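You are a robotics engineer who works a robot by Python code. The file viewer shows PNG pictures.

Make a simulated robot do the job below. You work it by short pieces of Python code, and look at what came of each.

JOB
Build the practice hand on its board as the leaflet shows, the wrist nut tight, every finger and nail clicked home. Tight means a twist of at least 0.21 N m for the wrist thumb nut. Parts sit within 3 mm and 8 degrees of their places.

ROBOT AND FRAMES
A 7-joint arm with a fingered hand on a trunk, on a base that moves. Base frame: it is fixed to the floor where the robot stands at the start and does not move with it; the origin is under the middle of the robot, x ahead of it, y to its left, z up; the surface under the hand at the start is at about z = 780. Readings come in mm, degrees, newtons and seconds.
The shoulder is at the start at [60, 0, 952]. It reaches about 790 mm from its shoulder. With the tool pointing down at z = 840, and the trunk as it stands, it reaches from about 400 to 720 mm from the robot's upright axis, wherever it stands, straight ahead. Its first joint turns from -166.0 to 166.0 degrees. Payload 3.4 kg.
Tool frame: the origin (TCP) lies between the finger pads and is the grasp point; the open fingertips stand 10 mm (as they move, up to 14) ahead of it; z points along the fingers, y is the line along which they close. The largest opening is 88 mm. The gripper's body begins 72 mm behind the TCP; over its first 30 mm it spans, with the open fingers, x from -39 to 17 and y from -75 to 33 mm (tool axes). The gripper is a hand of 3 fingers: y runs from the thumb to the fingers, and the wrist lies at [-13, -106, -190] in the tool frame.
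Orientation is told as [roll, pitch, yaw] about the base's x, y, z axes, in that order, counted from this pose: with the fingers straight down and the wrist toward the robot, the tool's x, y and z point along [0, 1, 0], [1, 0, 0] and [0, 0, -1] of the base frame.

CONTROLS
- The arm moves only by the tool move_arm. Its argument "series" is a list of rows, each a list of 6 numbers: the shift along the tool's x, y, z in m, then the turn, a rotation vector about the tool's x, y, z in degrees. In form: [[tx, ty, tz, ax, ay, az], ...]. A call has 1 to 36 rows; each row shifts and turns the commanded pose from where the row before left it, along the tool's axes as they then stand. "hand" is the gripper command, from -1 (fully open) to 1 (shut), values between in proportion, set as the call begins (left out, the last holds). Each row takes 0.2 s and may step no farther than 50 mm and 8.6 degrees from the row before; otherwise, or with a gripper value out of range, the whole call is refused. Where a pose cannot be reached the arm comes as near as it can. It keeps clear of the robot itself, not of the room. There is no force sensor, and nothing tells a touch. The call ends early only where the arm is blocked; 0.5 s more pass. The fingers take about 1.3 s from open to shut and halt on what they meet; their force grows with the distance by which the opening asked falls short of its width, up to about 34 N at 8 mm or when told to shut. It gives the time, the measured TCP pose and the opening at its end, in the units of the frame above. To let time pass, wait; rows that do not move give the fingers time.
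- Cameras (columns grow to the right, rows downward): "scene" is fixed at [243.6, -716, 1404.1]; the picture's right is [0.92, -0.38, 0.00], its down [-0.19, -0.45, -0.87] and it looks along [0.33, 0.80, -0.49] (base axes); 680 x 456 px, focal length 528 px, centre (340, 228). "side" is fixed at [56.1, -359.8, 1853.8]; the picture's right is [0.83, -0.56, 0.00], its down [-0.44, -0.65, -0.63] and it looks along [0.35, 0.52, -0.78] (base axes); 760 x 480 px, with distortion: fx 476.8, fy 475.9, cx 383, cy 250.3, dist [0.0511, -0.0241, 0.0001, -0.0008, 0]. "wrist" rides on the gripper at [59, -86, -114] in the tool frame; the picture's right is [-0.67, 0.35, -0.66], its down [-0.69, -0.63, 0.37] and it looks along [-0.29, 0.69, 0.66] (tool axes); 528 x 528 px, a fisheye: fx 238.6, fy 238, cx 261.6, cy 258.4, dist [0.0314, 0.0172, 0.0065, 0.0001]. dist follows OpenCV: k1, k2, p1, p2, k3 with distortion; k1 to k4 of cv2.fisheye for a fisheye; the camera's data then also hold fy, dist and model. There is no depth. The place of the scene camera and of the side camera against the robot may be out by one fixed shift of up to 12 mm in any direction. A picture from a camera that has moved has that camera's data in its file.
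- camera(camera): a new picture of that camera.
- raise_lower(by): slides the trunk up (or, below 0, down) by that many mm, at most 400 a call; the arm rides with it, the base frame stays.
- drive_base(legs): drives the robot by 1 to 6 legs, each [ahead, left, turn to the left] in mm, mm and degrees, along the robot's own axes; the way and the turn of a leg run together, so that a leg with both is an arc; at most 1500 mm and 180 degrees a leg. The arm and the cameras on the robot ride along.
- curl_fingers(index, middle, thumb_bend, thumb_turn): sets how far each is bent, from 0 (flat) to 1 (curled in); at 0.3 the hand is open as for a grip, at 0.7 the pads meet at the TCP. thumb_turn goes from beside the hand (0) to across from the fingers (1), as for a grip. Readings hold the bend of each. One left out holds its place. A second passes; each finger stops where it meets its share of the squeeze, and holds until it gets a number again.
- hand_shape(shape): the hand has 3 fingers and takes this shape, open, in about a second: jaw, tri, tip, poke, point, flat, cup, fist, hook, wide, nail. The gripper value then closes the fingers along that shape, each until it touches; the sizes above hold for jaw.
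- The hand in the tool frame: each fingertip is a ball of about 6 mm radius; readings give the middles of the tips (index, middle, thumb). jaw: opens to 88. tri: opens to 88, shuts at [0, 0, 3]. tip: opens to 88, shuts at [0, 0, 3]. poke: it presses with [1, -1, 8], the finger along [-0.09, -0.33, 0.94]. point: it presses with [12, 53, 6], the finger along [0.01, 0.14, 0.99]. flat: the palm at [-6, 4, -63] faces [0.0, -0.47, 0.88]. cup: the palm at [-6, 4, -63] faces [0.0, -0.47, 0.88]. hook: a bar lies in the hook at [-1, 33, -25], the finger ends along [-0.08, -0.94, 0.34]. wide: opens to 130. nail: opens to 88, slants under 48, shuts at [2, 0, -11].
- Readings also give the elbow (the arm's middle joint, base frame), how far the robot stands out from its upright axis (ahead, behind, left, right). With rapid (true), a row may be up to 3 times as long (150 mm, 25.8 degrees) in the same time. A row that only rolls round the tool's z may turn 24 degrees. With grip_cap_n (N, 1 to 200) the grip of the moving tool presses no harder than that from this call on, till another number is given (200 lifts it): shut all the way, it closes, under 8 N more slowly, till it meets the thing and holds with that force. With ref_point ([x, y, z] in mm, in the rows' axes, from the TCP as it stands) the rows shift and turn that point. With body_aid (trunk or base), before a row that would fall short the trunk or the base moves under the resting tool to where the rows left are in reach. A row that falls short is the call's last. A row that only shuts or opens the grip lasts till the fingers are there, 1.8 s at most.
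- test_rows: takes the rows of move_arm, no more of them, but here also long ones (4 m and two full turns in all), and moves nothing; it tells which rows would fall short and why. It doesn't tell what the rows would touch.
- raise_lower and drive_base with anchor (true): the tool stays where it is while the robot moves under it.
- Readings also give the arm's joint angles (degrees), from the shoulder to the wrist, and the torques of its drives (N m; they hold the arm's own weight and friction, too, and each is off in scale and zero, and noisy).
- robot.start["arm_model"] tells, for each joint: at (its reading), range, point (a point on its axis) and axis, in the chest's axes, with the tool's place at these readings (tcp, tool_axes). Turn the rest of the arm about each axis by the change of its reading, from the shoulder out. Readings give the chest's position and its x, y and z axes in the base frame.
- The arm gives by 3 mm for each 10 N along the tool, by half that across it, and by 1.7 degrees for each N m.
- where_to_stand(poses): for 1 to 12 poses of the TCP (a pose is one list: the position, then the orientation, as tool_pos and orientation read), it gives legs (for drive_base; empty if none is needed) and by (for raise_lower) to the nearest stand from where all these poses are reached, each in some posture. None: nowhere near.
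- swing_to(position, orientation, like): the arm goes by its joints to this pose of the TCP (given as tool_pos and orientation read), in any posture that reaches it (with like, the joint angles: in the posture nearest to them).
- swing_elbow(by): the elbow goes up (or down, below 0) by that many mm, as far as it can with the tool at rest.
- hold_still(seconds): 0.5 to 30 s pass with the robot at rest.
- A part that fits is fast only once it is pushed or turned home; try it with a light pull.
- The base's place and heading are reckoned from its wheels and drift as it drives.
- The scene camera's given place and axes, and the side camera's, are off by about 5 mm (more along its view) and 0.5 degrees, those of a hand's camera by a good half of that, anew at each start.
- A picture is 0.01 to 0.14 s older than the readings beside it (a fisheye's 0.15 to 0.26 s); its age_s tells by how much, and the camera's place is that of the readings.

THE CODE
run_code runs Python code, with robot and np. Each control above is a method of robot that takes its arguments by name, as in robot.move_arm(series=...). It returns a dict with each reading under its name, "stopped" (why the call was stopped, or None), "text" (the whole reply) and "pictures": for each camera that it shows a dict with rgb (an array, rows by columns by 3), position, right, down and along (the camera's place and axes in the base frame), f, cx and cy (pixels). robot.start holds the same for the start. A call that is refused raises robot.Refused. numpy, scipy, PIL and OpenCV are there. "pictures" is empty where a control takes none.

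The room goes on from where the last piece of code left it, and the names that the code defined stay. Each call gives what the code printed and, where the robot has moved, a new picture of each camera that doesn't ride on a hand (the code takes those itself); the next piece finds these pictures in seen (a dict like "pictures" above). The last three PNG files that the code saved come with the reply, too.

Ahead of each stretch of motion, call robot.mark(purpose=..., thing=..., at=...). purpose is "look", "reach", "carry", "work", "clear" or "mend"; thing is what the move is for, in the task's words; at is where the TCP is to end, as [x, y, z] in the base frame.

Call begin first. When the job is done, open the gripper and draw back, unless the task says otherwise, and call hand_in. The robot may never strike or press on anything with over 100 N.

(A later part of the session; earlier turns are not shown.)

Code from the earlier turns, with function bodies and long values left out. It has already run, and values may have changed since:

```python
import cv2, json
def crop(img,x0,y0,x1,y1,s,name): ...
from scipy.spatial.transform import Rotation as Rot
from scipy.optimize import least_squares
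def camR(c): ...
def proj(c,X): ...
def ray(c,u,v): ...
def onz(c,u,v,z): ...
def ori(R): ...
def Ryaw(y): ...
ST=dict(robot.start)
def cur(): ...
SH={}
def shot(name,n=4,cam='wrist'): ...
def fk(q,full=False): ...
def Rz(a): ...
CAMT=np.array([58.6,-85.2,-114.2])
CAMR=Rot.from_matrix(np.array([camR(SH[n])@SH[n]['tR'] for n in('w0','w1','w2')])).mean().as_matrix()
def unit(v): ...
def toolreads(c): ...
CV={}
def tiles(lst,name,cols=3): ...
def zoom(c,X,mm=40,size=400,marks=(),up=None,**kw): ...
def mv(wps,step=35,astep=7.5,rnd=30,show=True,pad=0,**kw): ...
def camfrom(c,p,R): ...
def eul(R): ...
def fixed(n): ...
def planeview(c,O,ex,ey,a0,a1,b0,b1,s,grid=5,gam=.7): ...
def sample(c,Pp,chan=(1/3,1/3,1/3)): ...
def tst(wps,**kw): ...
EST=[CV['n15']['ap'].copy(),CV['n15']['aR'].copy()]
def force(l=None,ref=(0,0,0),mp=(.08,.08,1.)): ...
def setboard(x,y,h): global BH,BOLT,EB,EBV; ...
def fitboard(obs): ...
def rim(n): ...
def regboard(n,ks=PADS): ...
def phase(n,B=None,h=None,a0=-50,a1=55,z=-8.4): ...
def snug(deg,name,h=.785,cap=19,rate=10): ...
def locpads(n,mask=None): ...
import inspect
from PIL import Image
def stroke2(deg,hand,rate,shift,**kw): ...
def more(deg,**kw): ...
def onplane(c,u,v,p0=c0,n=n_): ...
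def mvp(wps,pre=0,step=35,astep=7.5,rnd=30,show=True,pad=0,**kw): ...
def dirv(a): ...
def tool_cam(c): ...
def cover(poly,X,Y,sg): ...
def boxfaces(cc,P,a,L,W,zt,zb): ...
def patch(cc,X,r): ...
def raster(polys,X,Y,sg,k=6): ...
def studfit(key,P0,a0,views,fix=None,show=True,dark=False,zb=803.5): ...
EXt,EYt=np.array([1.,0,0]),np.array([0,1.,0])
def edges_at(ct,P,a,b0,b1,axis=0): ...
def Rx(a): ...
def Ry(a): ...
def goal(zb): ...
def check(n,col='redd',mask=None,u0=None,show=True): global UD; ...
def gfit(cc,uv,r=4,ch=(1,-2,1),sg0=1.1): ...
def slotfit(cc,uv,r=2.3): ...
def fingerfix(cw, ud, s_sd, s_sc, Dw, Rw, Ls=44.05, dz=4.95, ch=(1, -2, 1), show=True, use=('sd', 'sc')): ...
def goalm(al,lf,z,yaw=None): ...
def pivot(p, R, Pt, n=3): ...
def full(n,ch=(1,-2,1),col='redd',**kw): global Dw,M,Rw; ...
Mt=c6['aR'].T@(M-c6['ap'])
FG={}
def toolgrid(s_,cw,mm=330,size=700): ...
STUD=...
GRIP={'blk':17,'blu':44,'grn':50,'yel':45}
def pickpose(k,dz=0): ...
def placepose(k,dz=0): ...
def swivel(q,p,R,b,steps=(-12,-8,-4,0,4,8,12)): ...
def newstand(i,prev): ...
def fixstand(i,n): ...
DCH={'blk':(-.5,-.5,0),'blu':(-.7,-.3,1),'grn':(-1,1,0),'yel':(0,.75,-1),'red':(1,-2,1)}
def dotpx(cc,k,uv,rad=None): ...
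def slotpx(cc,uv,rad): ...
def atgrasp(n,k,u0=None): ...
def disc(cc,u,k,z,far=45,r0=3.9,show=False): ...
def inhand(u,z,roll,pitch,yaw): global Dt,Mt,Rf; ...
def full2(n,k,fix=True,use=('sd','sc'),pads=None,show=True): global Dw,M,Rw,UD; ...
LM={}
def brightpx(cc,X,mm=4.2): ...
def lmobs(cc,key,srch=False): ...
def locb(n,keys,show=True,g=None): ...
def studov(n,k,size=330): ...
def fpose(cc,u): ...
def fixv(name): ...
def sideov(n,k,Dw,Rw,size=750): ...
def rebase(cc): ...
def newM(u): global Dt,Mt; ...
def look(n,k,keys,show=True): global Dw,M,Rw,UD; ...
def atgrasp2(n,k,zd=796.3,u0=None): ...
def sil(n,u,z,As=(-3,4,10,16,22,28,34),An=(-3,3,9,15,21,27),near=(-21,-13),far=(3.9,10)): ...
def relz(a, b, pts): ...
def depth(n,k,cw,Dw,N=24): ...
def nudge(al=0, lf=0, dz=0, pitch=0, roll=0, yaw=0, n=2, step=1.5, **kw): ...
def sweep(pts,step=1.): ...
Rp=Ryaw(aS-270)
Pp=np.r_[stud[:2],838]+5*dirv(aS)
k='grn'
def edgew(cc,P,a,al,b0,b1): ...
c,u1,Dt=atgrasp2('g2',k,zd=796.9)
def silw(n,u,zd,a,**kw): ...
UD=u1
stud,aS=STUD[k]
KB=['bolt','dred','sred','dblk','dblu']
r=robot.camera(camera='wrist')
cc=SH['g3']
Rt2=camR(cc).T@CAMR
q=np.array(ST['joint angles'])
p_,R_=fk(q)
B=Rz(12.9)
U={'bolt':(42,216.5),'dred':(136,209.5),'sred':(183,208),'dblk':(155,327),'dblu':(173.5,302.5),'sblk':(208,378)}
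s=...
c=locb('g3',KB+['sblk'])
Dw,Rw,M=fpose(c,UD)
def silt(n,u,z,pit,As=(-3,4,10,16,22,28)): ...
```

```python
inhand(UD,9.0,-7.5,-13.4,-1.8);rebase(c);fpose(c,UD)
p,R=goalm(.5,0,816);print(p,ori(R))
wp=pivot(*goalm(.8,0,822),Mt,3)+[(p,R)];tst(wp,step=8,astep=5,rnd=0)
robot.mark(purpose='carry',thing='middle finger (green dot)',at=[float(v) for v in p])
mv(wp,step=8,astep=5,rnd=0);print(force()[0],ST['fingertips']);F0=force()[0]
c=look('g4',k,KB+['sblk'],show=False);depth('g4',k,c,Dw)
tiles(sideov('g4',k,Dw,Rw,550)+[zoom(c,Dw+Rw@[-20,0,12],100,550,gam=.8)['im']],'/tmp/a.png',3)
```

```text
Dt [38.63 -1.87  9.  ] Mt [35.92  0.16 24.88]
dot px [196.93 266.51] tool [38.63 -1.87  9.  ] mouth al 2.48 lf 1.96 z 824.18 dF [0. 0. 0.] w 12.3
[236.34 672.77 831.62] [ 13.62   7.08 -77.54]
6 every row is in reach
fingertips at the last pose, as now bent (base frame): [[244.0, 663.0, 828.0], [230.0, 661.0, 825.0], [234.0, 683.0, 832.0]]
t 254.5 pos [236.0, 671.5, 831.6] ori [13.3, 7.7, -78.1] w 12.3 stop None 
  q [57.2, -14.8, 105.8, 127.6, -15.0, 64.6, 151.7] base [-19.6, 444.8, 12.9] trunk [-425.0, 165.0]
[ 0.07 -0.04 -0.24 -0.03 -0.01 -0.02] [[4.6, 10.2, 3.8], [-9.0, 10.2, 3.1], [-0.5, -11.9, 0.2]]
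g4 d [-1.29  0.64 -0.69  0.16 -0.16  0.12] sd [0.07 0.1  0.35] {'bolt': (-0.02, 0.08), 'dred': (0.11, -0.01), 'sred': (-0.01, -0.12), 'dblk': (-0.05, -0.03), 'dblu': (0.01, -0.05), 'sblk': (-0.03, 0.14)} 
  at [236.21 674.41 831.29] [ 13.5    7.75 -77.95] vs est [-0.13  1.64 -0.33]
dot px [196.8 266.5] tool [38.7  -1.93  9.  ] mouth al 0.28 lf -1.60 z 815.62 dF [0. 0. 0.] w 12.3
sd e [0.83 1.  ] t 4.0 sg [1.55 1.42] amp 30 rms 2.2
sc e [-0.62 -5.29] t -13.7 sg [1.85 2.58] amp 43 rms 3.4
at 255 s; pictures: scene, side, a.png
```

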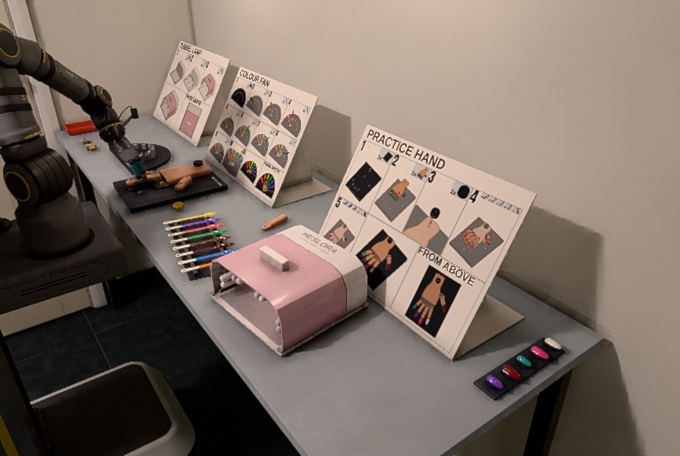

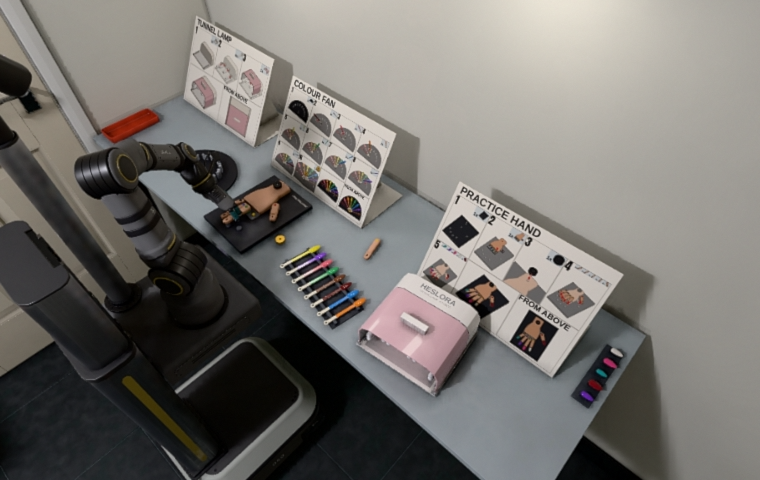

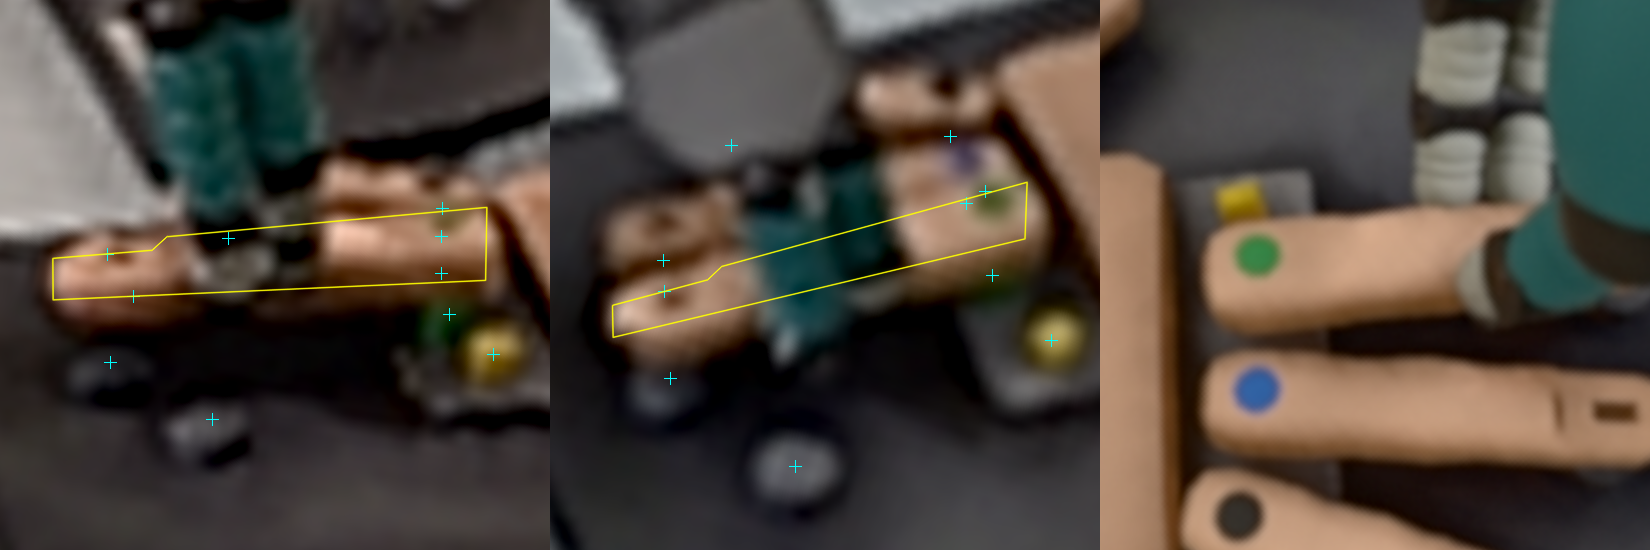

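```python
def lfit(cc,uv,r=2.1,ch=(-.3,-.59,-.11),sg=(.95,.8)):
    for it in range(2):
        u,v=np.round(uv).astype(int);Y,X=np.mgrid[v-3:v+4,u-3:u+4];w=np.clip(r+.5-np.hypot(X-uv[0],Y-uv[1]),0,1).ravel();X=X.ravel();Y=Y.ravel();I=cc['rgb'][Y,X].astype(float)@np.array(ch,float)
        def f(x):
            g=np.exp(-((X-x[0])**2/sg[0]**2+(Y-x[1])**2/sg[1]**2)/2);A=np.c_[g,np.ones(len(X)),X-u,Y-v]*w[:,None];return np.r_[I*w-A@np.linalg.lstsq(A,I*w,rcond=None)[0],(x-uv)*2]
        s=least_squares(f,uv);uv=s.x
    return uv
LM['sblu']=('slot',onz(c,*slotpx(c,proj(c,LM['dblu'][1]+62*dirv(180.8)-[0,0,5]),7),815.5));print(LM['sblu'][1],LM['dblu'][1]+62*dirv(180.8))
s2=fixed('sdg4');d_=unit(Dw-c['position']);J=proj(s2,Dw+d_)-proj(s2,Dw);print('J',J)
for ch in((-.3,-.59,-.11),(-1,0,0)):
    for nm,X,o in(('blu',LM['dblu'][1],0),('red',LM['dred'][1],0),('sblu',LM['sblu'][1],0),('sred',LM['sred'][1],0),('GRN',Dw,2),('SGRN',Dw+Rw@[-68,0,4.95],2)):
        q=proj(s2,X);print(nm,np.round(lfit(s2,q+o*J,ch=ch)-q,2),end='; ')
    print()
for nm,X,kk in(('blu',LM['dblu'][1],'blu'),('red',LM['dred'][1],'red'),('GRN',Dw,'grn')):
    q=proj(s2,X);print(nm,np.round(gfit(s2,q,3,DCH[kk])[0]-q,2),end='; ')
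Image.fromarray(silt('g4',UD,10.4,-13.4)).save('/tmp/b.png')
```

```text
[211.24 702.05 815.5 ] [211.48 703.55 820.4 ]
J [0.18 0.27]
blu [-1.56 -1.71]; red [-0.17 -0.07]; sblu [0.15 0.11]; sred [ 0.01 -0.24]; GRN [0.33 0.61]; SGRN [0.57 0.42]; 
blu [-1.42 -1.63]; red [-0.15  0.02]; sblu [ 1.17 -1.81]; sred [ 0.03 -0.25]; GRN [0.35 0.6 ]; SGRN [0.58 0.42]; 
blu [-0.22 -0.56]; red [-0.25 -0.45]; GRN [0.71 0.59]; g4 [38.49 -0.99 10.4 ] far [9.83, 7.41, 7.11, 6.44, 6.29, 6.4] near [-16.26, -16.78, -15.24, -14.92, -15.03, -15.4]
at 255 s; pictures: b.png
```

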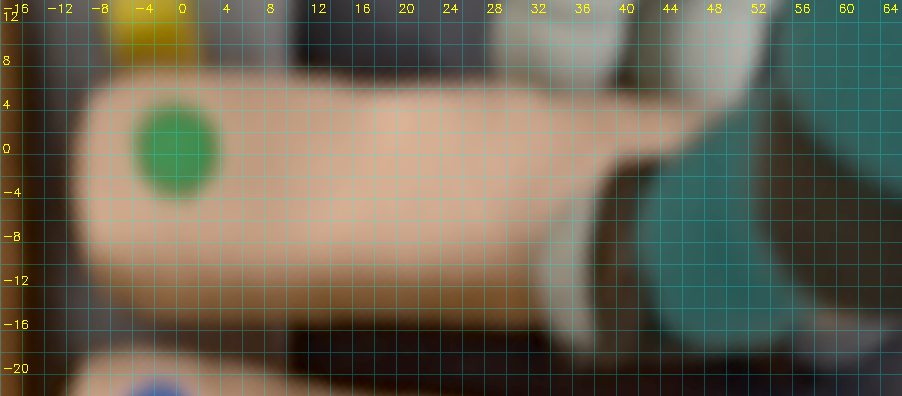

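```python
Dt[2]=10.9;newM(UD);fpose(c,UD)
robot.mark(purpose='work',thing='middle finger (green dot)',at=[float(v) for v in EST[0]-[0,0,9]])
sweep([(.5,.7,-.7),(.5,.7,-4.2)],step=1.8)
KB=['bolt','dred','sred','dblk','dblu','sblk']
def depth2(n,cw,Dw,t0=0):
    shot('sd'+n,20,'side');s2=fixed('sd'+n);d_=unit(Dw-cw['position']);J=proj(s2,Dw+d_)-proj(s2,Dw);q=proj(s2,Dw);e=lfit(s2,q+t0*J)-q-[-.1,-.05];print('side e',e,'t %.1f'%(e@J/(J@J)))
c=look('g5',k,KB);depth2('g5',c,Dw)
```

```text
dot px [196.8 266.5] tool [38.42 -0.66 10.9 ] mouth al 0.09 lf -0.59 z 813.56 dF [0. 0. 0.] w 12.3
t 255.8 pos [235.5, 670.5, 827.9] ori [13.3, 7.7, -78.1] w 12.3 stop None 
  q [57.9, -15.6, 106.3, 128.1, -14.4, 63.7, 151.4] base [-19.6, 444.8, 12.9] trunk [-425.0, 165.0]
g5 d [-1.91  0.45 -0.41  0.12 -0.22  0.14] sd [0.07 0.1  0.35] {'bolt': (-0.1, 0.08), 'dred': (0.16, 0.06), 'sred': (0.06, -0.1), 'dblk': (-0.06, -0.07), 'dblu': (0.05, -0.04), 'sblk': (-0.11, 0.07)} 
  at [235.93 672.81 827.53] [ 13.54   7.7  -77.94] vs est [-0.05  0.82  0.11]
dot px [196.76 266.49] tool [38.44 -0.67 10.9 ] mouth al 0.62 lf 0.92 z 809.83 dF [ 0.02  0.35 -0.35] w 12.3
side e [ 0.25 -0.16] t -0.0
at 256 s; pictures: scene, side, a.png
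```

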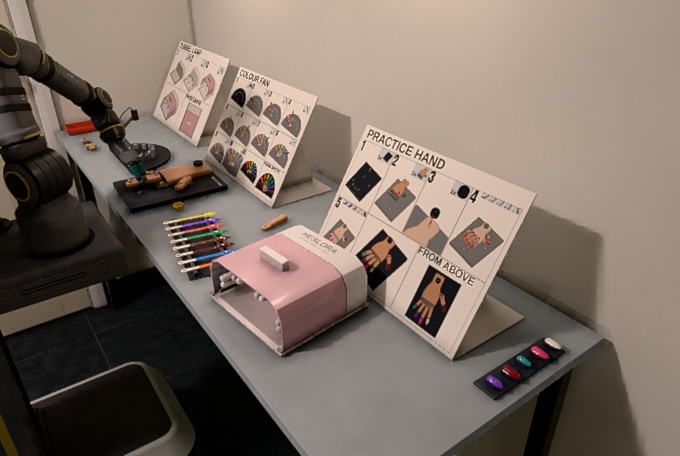

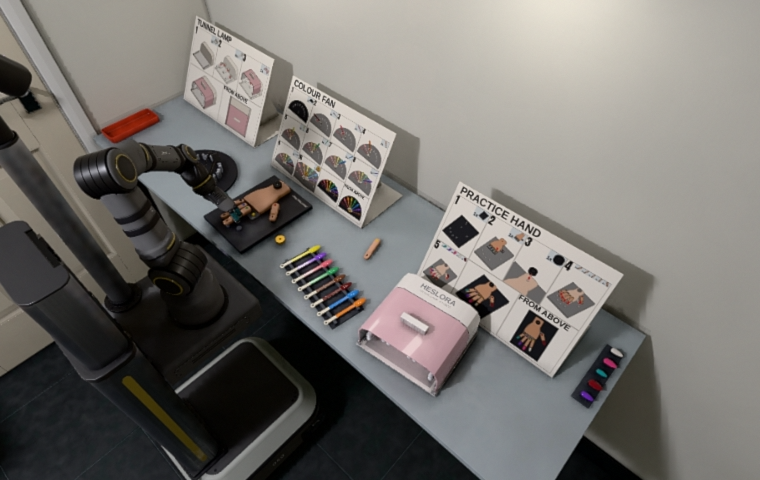

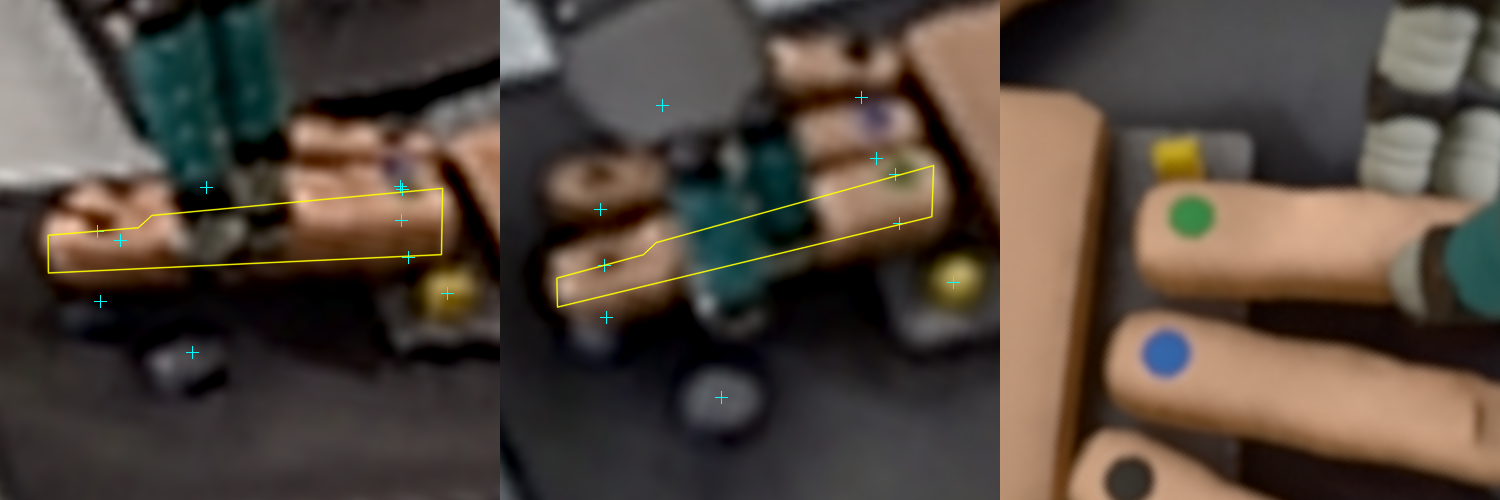

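```python
sweep([(0,-.5,-3)],step=1.5)
c=look('g6',k,KB);depth2('g6',c,Dw)
```

```text
t 257.0 pos [235.3, 670.3, 825.2] ori [13.2, 7.6, -78.0] w 10.2 stop None 
  q [58.6, -16.4, 107.0, 128.1, -13.6, 63.1, 151.0] base [-19.6, 444.8, 12.9] trunk [-425.0, 165.0]
g6 d [-1.17  0.92  0.14  0.14 -0.28  0.1 ] sd [0.07 0.1  0.36] {'bolt': (-0.08, 0.08), 'dred': (0.14, 0.05), 'sred': (0.05, -0.08), 'dblk': (-0.05, -0.03), 'dblu': (0.03, -0.04), 'sblk': (-0.09, 0.0)} 
  at [236.2  673.56 824.4 ] [ 13.56   7.67 -77.91] vs est [ 0.31  1.08 -0.01]
dot px [197.58 265.71] tool [38.33  0.22 10.9 ] mouth al 0.30 lf 1.11 z 806.58 dF [ 1.31  0.61 -0.89] w 10.2
side e [0.26 0.06] t 0.6
at 257 s; pictures: scene, side, a.png
```

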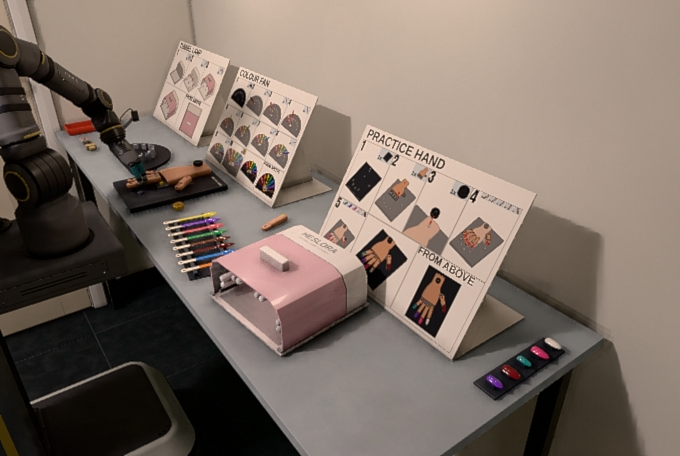

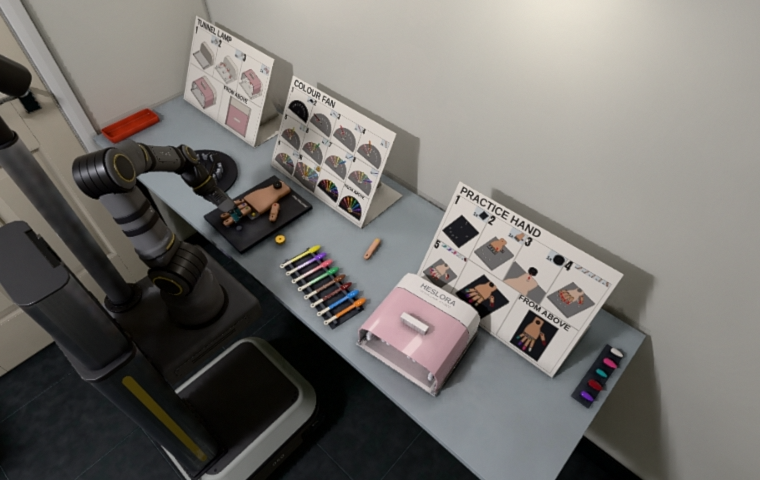

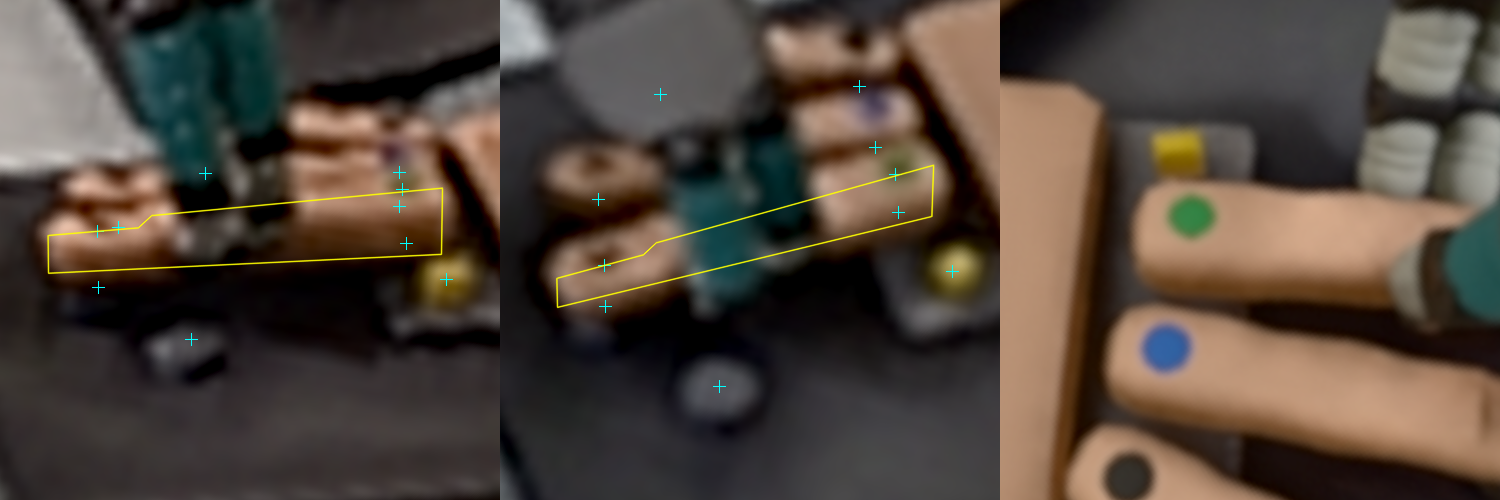

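```python
ims=[]
for n in('g4','g5','g6'):
    cw=CV[n];u_=disc(tool_cam(SH[n]),(197,266),'grn',10.9);mk=[onz(cw,*u_,z) for z in(820.4,824,827.8,831.4)]
    print(n,[(round((m-stud)@dirv(aS),1),round((m-stud)@dirv(aS+90),1)) for m in mk])
    ims.append(zoom(fixv('sd'+n),stud+[0,0,12],56,500,sharp=1,gam=.9,marks=mk+[LM['dblu'][1],LM['dblk'][1]])['im'])
for n in('g4','g5','g6'):
    cw=CV[n];u_=disc(tool_cam(SH[n]),(197,266),'grn',10.9);mk=[onz(cw,*u_,z) for z in(820.4,824,827.8,831.4)]
    ims.append(zoom(fixv('sc'+n),stud+[0,0,12],56,500,sharp=1,gam=.9,marks=mk+[LM['dblu'][1],LM['dblk'][1]])['im'])
tiles(ims,'/tmp/a.png',3);print(ST['fingertips'])
```

```text
g4 [(np.float64(0.3), np.float64(4.1)), (np.float64(0.6), np.float64(2.4)), (np.float64(1.0), np.float64(0.5)), (np.float64(1.3), np.float64(-1.2))]
g5 [(np.float64(1.2), np.float64(3.8)), (np.float64(1.5), np.float64(2.1)), (np.float64(1.9), np.float64(0.2)), (np.float64(2.2), np.float64(-1.5))]
g6 [(np.float64(1.2), np.float64(2.4)), (np.float64(1.5), np.float64(0.7)), (np.float64(1.8), np.float64(-1.2)), (np.float64(2.2), np.float64(-3.0))]
[[6.0, 9.6, 2.6], [-9.0, 10.2, 3.1], [0.5, -13.7, 1.9]]
at 257 s; pictures: a.png
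```

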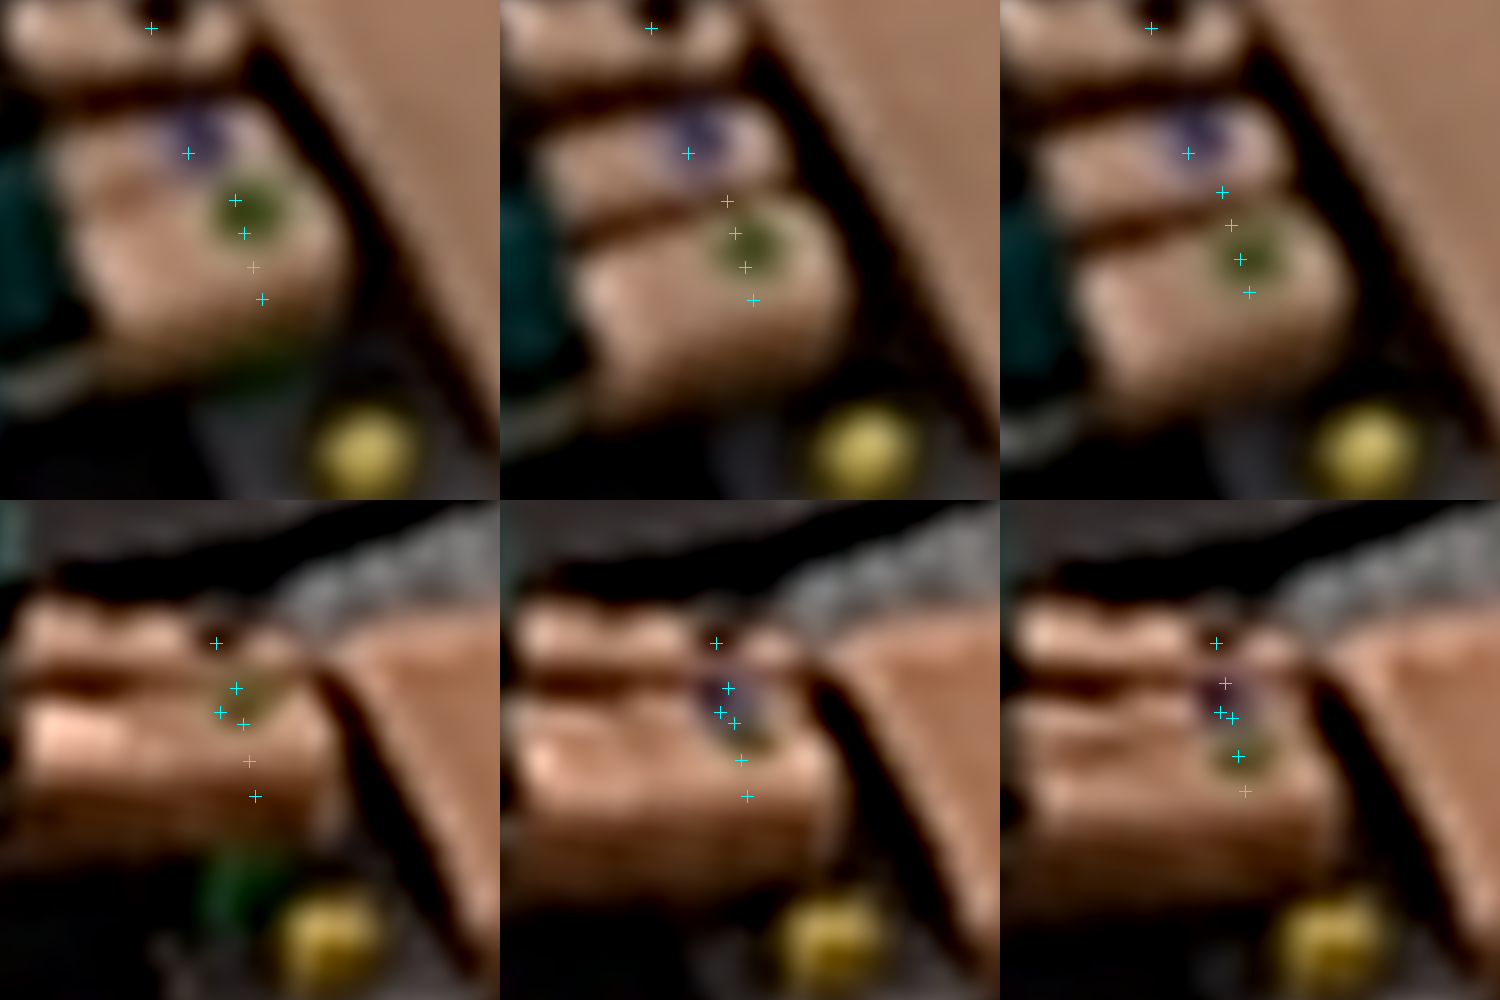

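```python
sweep([(.3,.3,-2.8)],step=1.5)
c=look('g7',k,KB);depth2('g7',c,Dw);print(ST['fingertips'])
```

```text
t 257.9 pos [234.8, 670.6, 822.4] ori [13.3, 7.6, -78.1] w 11.2 stop None 
  q [59.1, -16.9, 107.4, 128.4, -13.2, 62.5, 150.7] base [-19.6, 444.8, 12.9] trunk [-425.0, 165.0]
g7 d [-0.9   1.23  0.09  0.14 -0.2   0.23] sd [0.07 0.1  0.34] {'bolt': (0.08, 0.06), 'dred': (0.02, -0.03), 'sred': (-0.06, -0.13), 'dblk': (-0.03, -0.0), 'dblu': (-0.03, -0.01), 'sblk': (0.02, 0.1)} 
  at [235.84 673.56 822.44] [ 13.53   7.7  -77.88] vs est [0.2  1.43 0.82]
dot px [197.2  265.99] tool [38.42 -0.15 10.9 ] mouth al 0.58 lf 0.65 z 804.66 dF [ 1.58 -1.02 -2.03] w 11.2
side e [0.7  0.11] t 1.5
[[4.9, 9.5, 3.1], [-9.0, 10.2, 3.1], [0.5, -13.7, 1.9]]
at 258 s; pictures: scene, side, a.png
```

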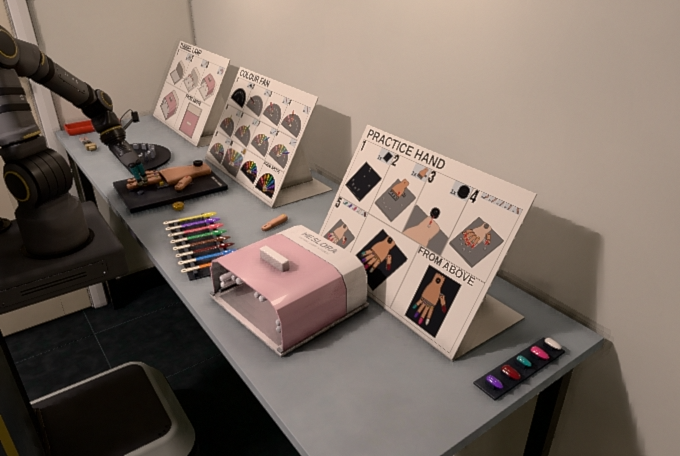

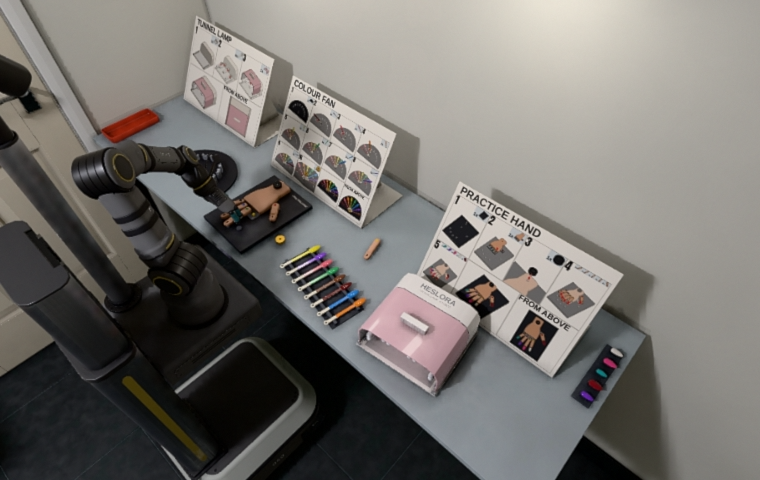

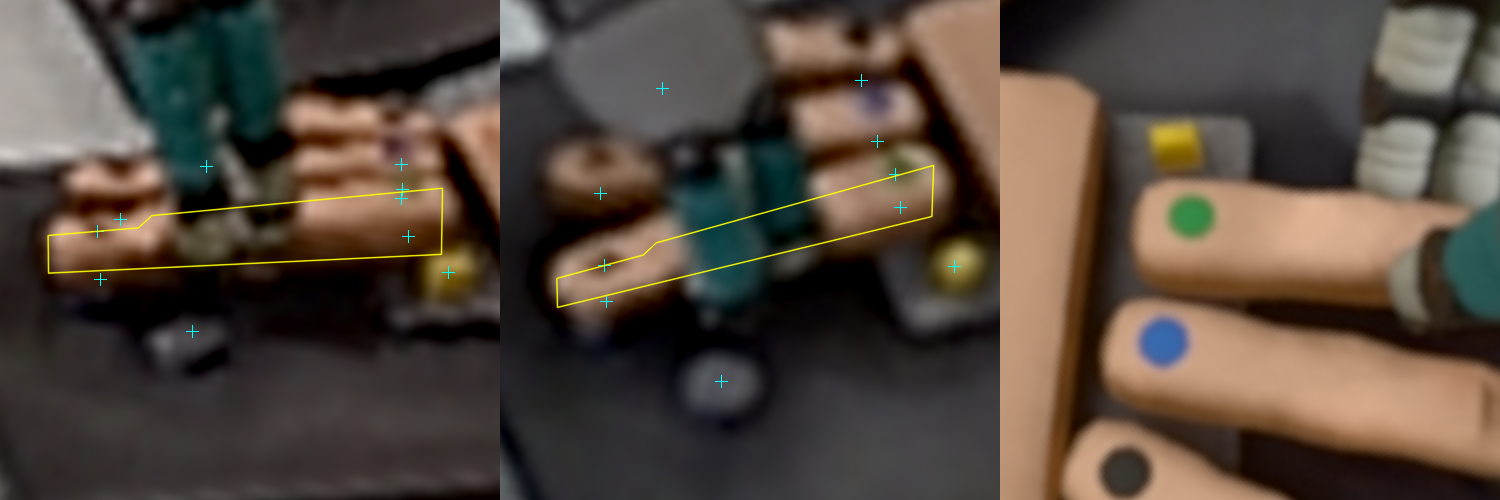

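```python
def release_and_over(c,name,h=.69):
    global Pp,Rp
    rebase(c);Rp=Ryaw(aS-270);P0=EST[0].copy()
    robot.mark(purpose='clear',thing=name,at=[float(v) for v in P0+[0,0,18]])
    mvp([(P0+1.0*dirv(aS+90)+[0,0,2],EST[1]),(np.r_[(P0+1.0*dirv(aS+90))[:2],838],EST[1])],pre=2,step=12,rnd=0,hand=h)
    Pp=np.r_[stud[:2],837]+6*dirv(aS)+.6*dirv(aS+90)
    robot.mark(purpose='work',thing=name,at=[float(v) for v in Pp-[0,0,10]])
    wp=[(Pp+12*dirv(aS)+[0,0,4],Rp),(Pp,Rp)];tst(wp,step=16,rnd=6,astep=6)
    mv(wp,step=16,rnd=6,astep=6,hand=1,grip_cap_n=20)
release_and_over(c,'middle finger (green dot)')
shot('g8',8);c=locb('g8',['bolt','dred','sred','dblk','dblu']);F0=force()[0];print(ST['fingertips'])
crop(c['rgb'],130,190,330,390,5,'/tmp/a.png')
for z in(820.4,821.4):X=onz(c,*disc(c,proj(c,np.r_[stud[:2],820.5]+1.5*dirv(aS)),'grn',z),z)-stud;print(X@dirv(aS),X@dirv(aS+90))
```

```text
t 259.9 pos [236.7, 668.9, 837.5] ori [13.1, 7.5, -78.1] w 21.4 stop None 
  q [54.3, -13.1, 102.9, 127.8, -16.5, 65.7, 152.3] base [-19.6, 444.8, 12.9] trunk [-425.0, 165.0]
5 every row is in reach
fingertips at the last pose, as now bent (base frame): [[278.0, 664.0, 833.0], [264.0, 661.0, 833.0], [267.0, 696.0, 834.0]]
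t 261.6 pos [270.0, 678.2, 835.8] ori [-0.8, -0.2, -79.1] w 0.0 stop None 
  q [84.1, -32.1, 119.0, 109.3, -1.5, 77.7, 125.4] base [-19.6, 444.8, 12.9] trunk [-425.0, 165.0]
g8 d [-0.91  1.28 -0.01  0.15 -0.    0.07] sd [0.08 0.12 0.23] {'bolt': (-0.02, 0.02), 'dred': (0.1, 0.03), 'sred': (-0.08, -0.14), 'dblk': (-0.04, -0.01), 'dblu': (0.01, 0.0)} 
  at [270.71 681.9  835.61] [ -0.73  -0.06 -79.03] vs est [ 0.25  0.2  -1.39]
[[4.9, 4.0, 3.6], [-8.1, 0.4, 2.7], [-0.2, -3.2, 2.2]]
1.614125327346201 0.563184253587493
1.1986393747409332 -0.09758962254749813
at 262 s; pictures: scene, side, a.png
```

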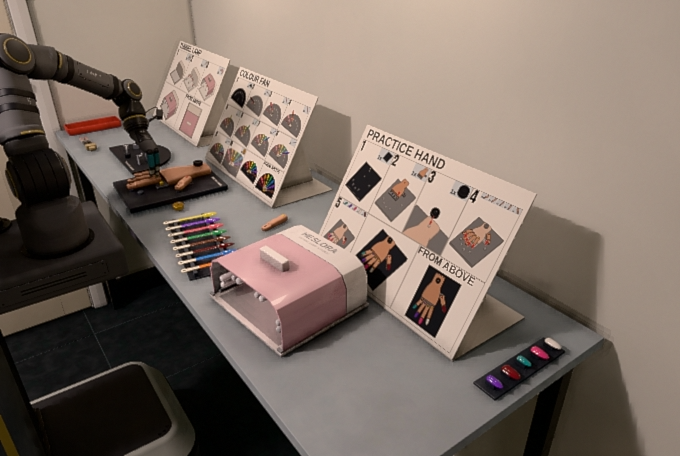

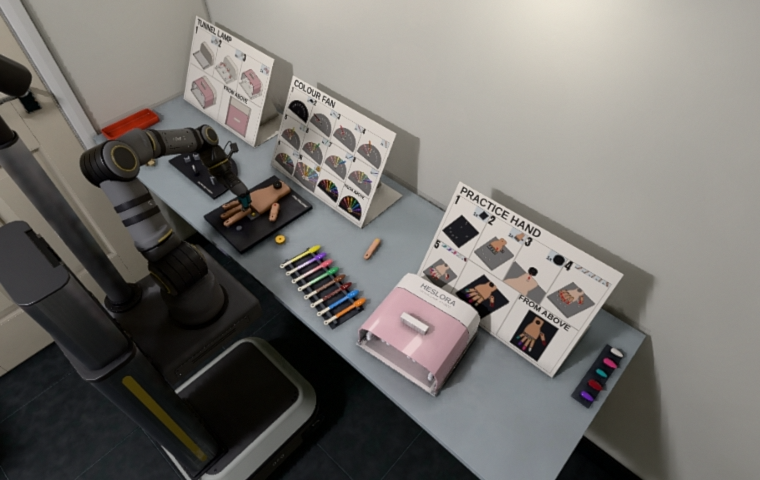

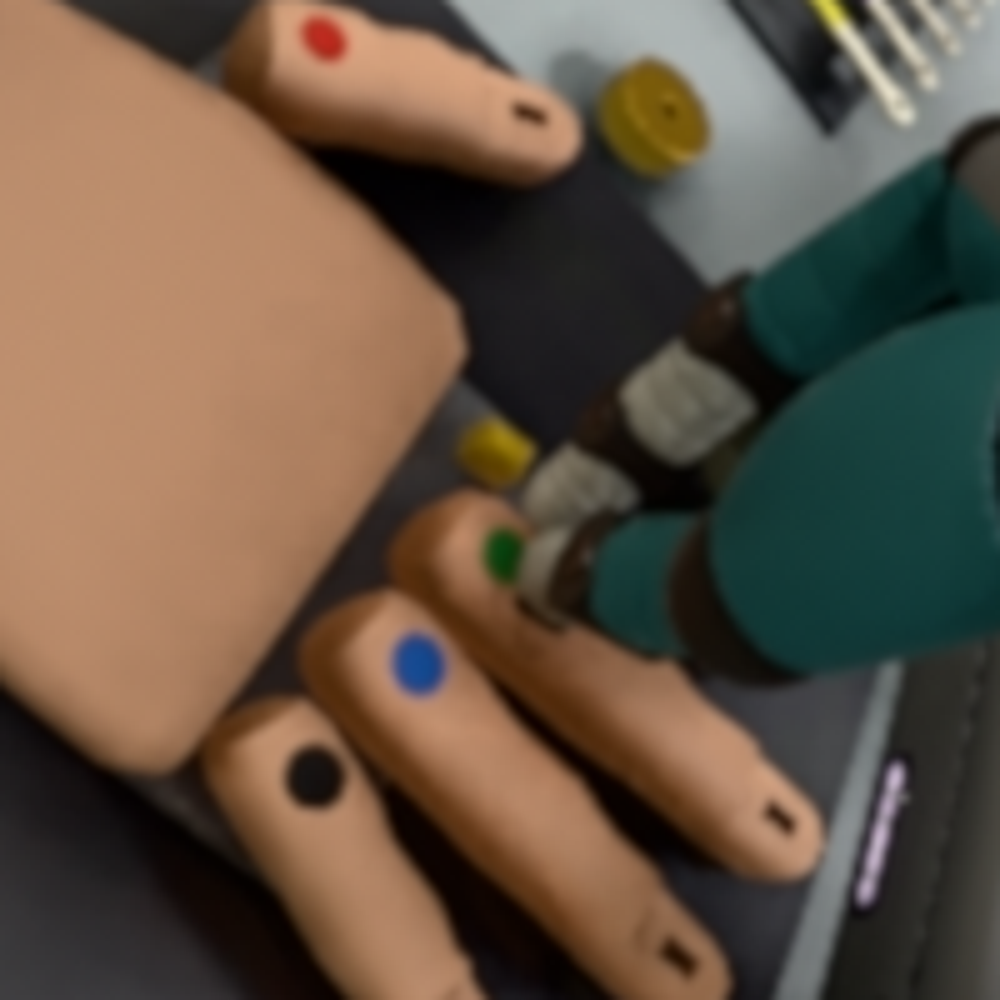

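```python
def press(c,name,n,keys):
    rebase(c);P=EST[0].copy()
    r=mv([(np.r_[P[:2],831],EST[1]),(np.r_[P[:2],821.2],EST[1])],step=4,rnd=0);print('press',(force()[0]-F0)[:3],r['fingertips'])
    robot.mark(purpose='clear',thing=name,at=[float(v) for v in np.r_[P[:2],853]])
    mv([(np.r_[P[:2],853],EST[1])],step=22)
    shot(n,8);cc=locb(n,keys);crop(cc['rgb'],100,170,340,410,4,'/tmp/a.png');return cc
c=press(c,'middle finger (green dot)','g9',['bolt','dred','sred','dblk','dblu','styel'])
LM['dgrn']=('dot',onz(c,*disc(c,proj(c,np.r_[stud[:2],820.4]+1.5*dirv(aS)),'grn',820.4),820.4),'grn');X=LM['dgrn'][1]-stud;print(X@dirv(aS),X@dirv(aS+90))
print(studfit('yel',STUD['yel'][0],STUD['yel'][1],['g9'],fix={2:STUD['yel'][1],3:9,4:5,5:811.8,6:1.6},show=False,zb=805.0)[:2]-STUD['yel'][0][:2])
rebase(c);EST[1]=Ryaw(ST['orientation'][2])
k='yel';GRIP[k]=36
FG[k]['D']=np.array([539.8,382.0,796.2]);p,R=pickpose(k,2.5);print(p,FG[k]['a'])
wp=[(np.array([350,590,880.]),-72),(p+[-14,26,65],R),(p+[0,0,25],R),(p,R)];tst(wp,step=38,rnd=14)
```

```text
t 262.9 pos [270.1, 677.7, 829.1] ori [-0.4, -0.2, -79.2] w 0.0 stop None 
  q [85.5, -32.4, 120.7, 109.9, -1.7, 76.2, 126.3] base [-19.6, 444.8, 12.9] trunk [-425.0, 165.0]
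press [ -0.22  -0.35 -19.29] [[4.9, -1.2, 1.4], [-7.0, -1.7, 0.4], [-1.8, 4.8, -1.0]]
t 263.9 pos [270.0, 678.5, 854.0] ori [-0.8, -0.1, -79.0] w 0.0 stop None 
  q [82.9, -29.7, 117.6, 108.5, -3.4, 80.1, 125.7] base [-19.6, 444.8, 12.9] trunk [-425.0, 165.0]
g9 d [-1.01  1.   -1.27  0.13  0.05 -0.06] sd [0.13 0.13 0.23] {'bolt': (-0.04, 0.02), 'dred': (0.16, 0.02), 'sred': (-0.19, -0.15), 'dblk': (-0.02, 0.04), 'dblu': (-0.01, -0.03), 'styel': (0.05, -0.04)} 
  at [271.23 681.4  852.23] [ -0.76  -0.01 -79.14] vs est [ 0.51 -0.5  -0.77]
1.8948781405245008 0.6734804290906653
[-0.   -0.07]
[507.82 365.46 794.8 ] 207.35087564157115
13 every row is in reach
fingertips at the last pose, as now bent (base frame): [[509.0, 364.0, 793.0], [497.0, 359.0, 793.0], [506.0, 357.0, 796.0]]
at 264 s; pictures: scene, side, a.png
```

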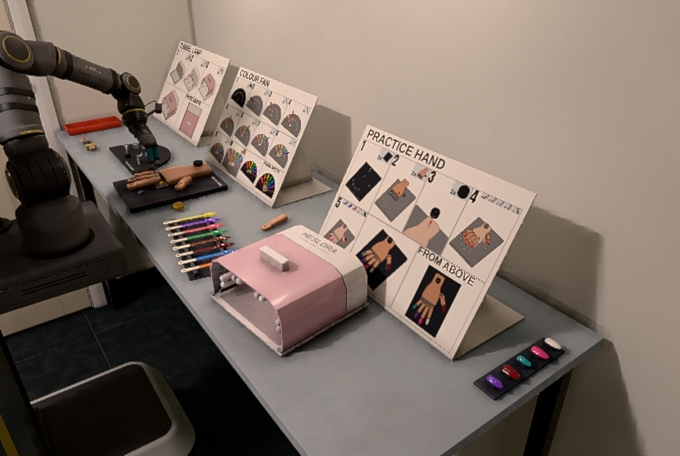

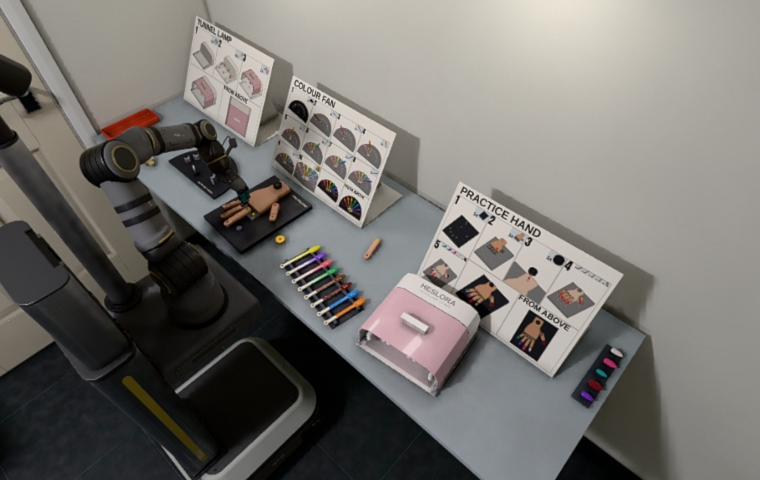

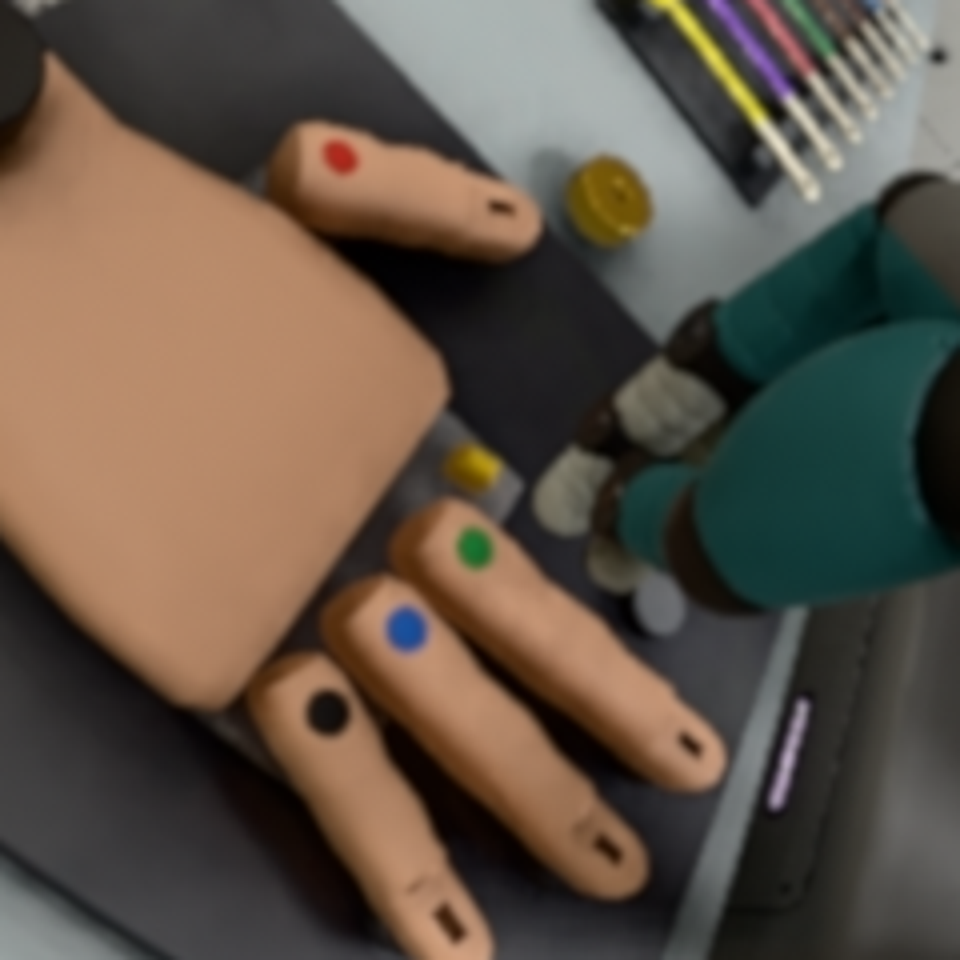

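```python
GRIP[k]=36.5;p,R=pickpose(k,2.5);p=p+[0,1,0]
wp=[(np.array([350,590,880.]),-72),(p+[-14,26,65],R),(p+[0,0,25],R),(p,R)]
robot.mark(purpose='reach',thing='index finger (yellow dot)',at=[float(v) for v in p])
mv(wp,step=38,rnd=14,hand=.42,grip_cap_n=11)
c,u,Dt=atgrasp2('y0',k)
```

```text
t 267.2 pos [504.9, 363.5, 794.7] ori [-0.5, -0.1, -63.1] w 38.2 stop None 
  q [148.9, -43.6, 123.0, 103.1, 4.1, 31.8, 61.3] base [-19.6, 444.8, 12.9] trunk [-425.0, 165.0]
y0 n 2 [] med 0.15 d [ 3.23 -8.17  0.28  0.04  0.01 -0.02] sd [1.16 2.37 0.78] 
  at [509.07 356.89 794.61] [ -0.5   -0.06 -63.12] vs est [ 1.69 -9.34 -0.19]
disc r 3.79 rms 0.11 [542.9  375.27 796.3 ]
dot px [206.04 259.76] world [542.9  375.27 796.3 ] moved [ 3.1  -6.73  0.1 ] in tool [38.47 -1.1  -2.02] F [ 0.31 -0.17 -0.54] [[4.7, 24.8, 3.7], [-9.3, 25.0, 4.1], [-0.1, -26.5, 2.3]] z reads 794.7 794.3321463528465
at 267 s; pictures: scene, side, a.png
```

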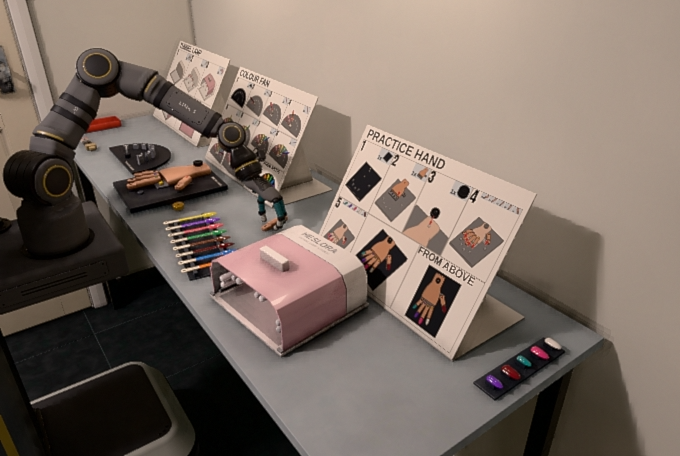

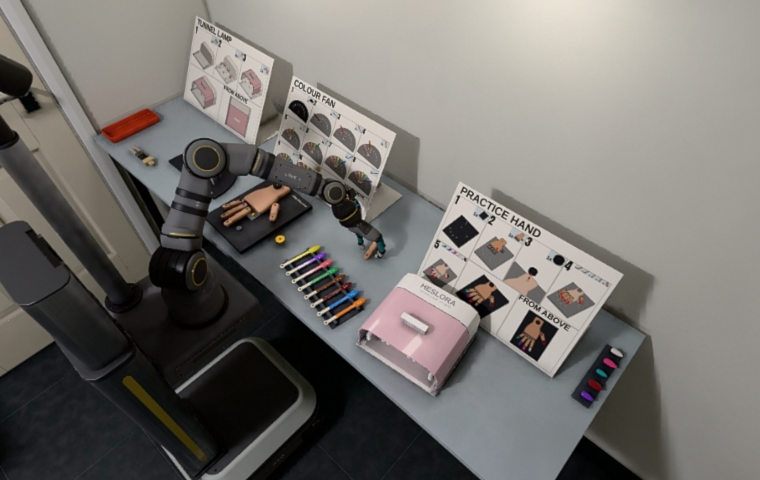

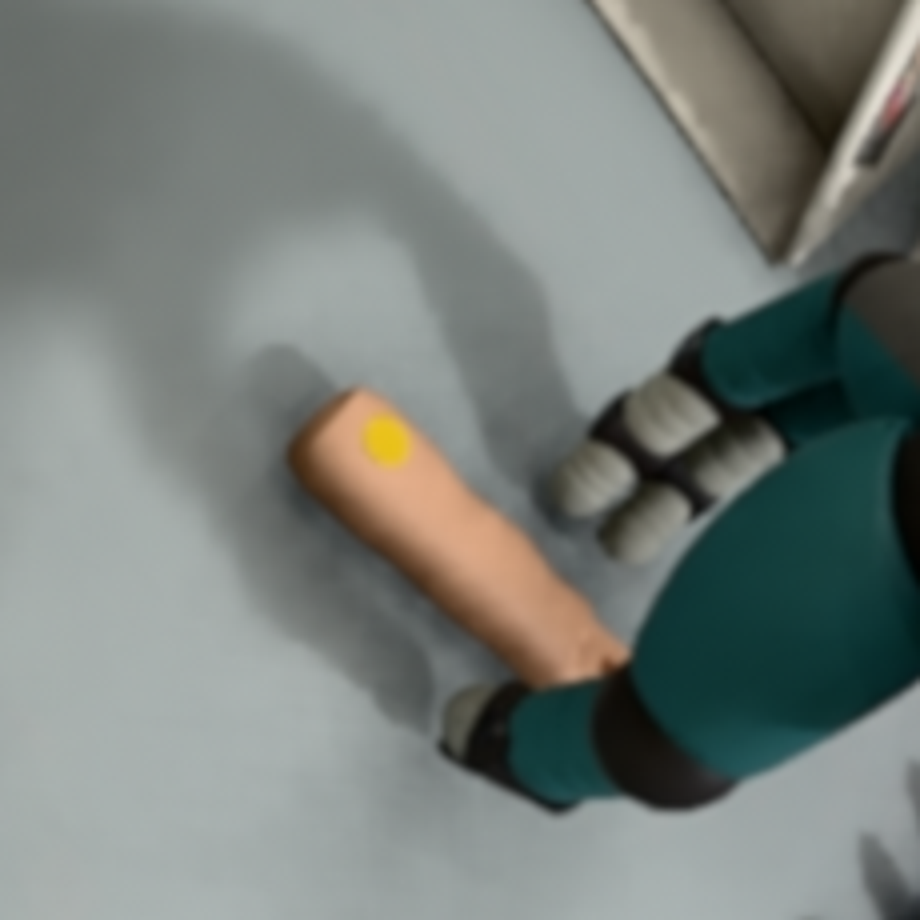

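```python
r=mvp([(EST[0]+EST[1]@[2.2,-1.8,1.9],EST[1])],step=3,pad=4,hand=.9,grip_cap_n=11)
def dotonly(n,k,u0,z):
    shot(n,8);ct=tool_cam(SH[n]);u=disc(ct,dotpx(ct,k,u0,9),k,z,show=True);print(u,'F',force()[0][:3],ST['fingertips'],'z reads',SH[n]['tp'][2],toolreads(SH[n])[0][2]);return u
u1=dotonly('y1',k,u,-4.6)
tiles([silt('y0',u,-2.9,0),silt('y1',u1,-4.6,0)],'/tmp/a.png',1)
```

```text
t 268.4 pos [505.0, 365.8, 793.1] ori [-0.5, -0.1, -63.1] w 15.4 stop None 
  q [148.8, -44.0, 123.2, 102.7, 4.3, 32.0, 61.6] base [-19.6, 444.8, 12.9] trunk [-425.0, 165.0]
disc r 3.71 rms 0.07 [37.06  0.91 -4.6 ]
[211.42 257.72] F [-0.24  0.26  0.34] [[4.5, 12.4, 3.3], [-9.3, 13.5, 3.0], [0.2, -12.0, 3.2]] z reads 793.1 792.6649455557015
y0 [38.62 -1.76 -2.9 ] far [5.28, 5.54, 5.25, 4.72, 5.1, 5.31] near [-15.75, -15.73, -15.22, -15.2, -15.43, -15.22]
y1 [37.06  0.91 -4.6 ] far [4.89, 5.08, 4.94, 4.55, 4.84, 4.82] near [-17.15, -17.18, -16.81, -16.71, -16.97, -14.57]
at 268 s; pictures: scene, side, a.png
```

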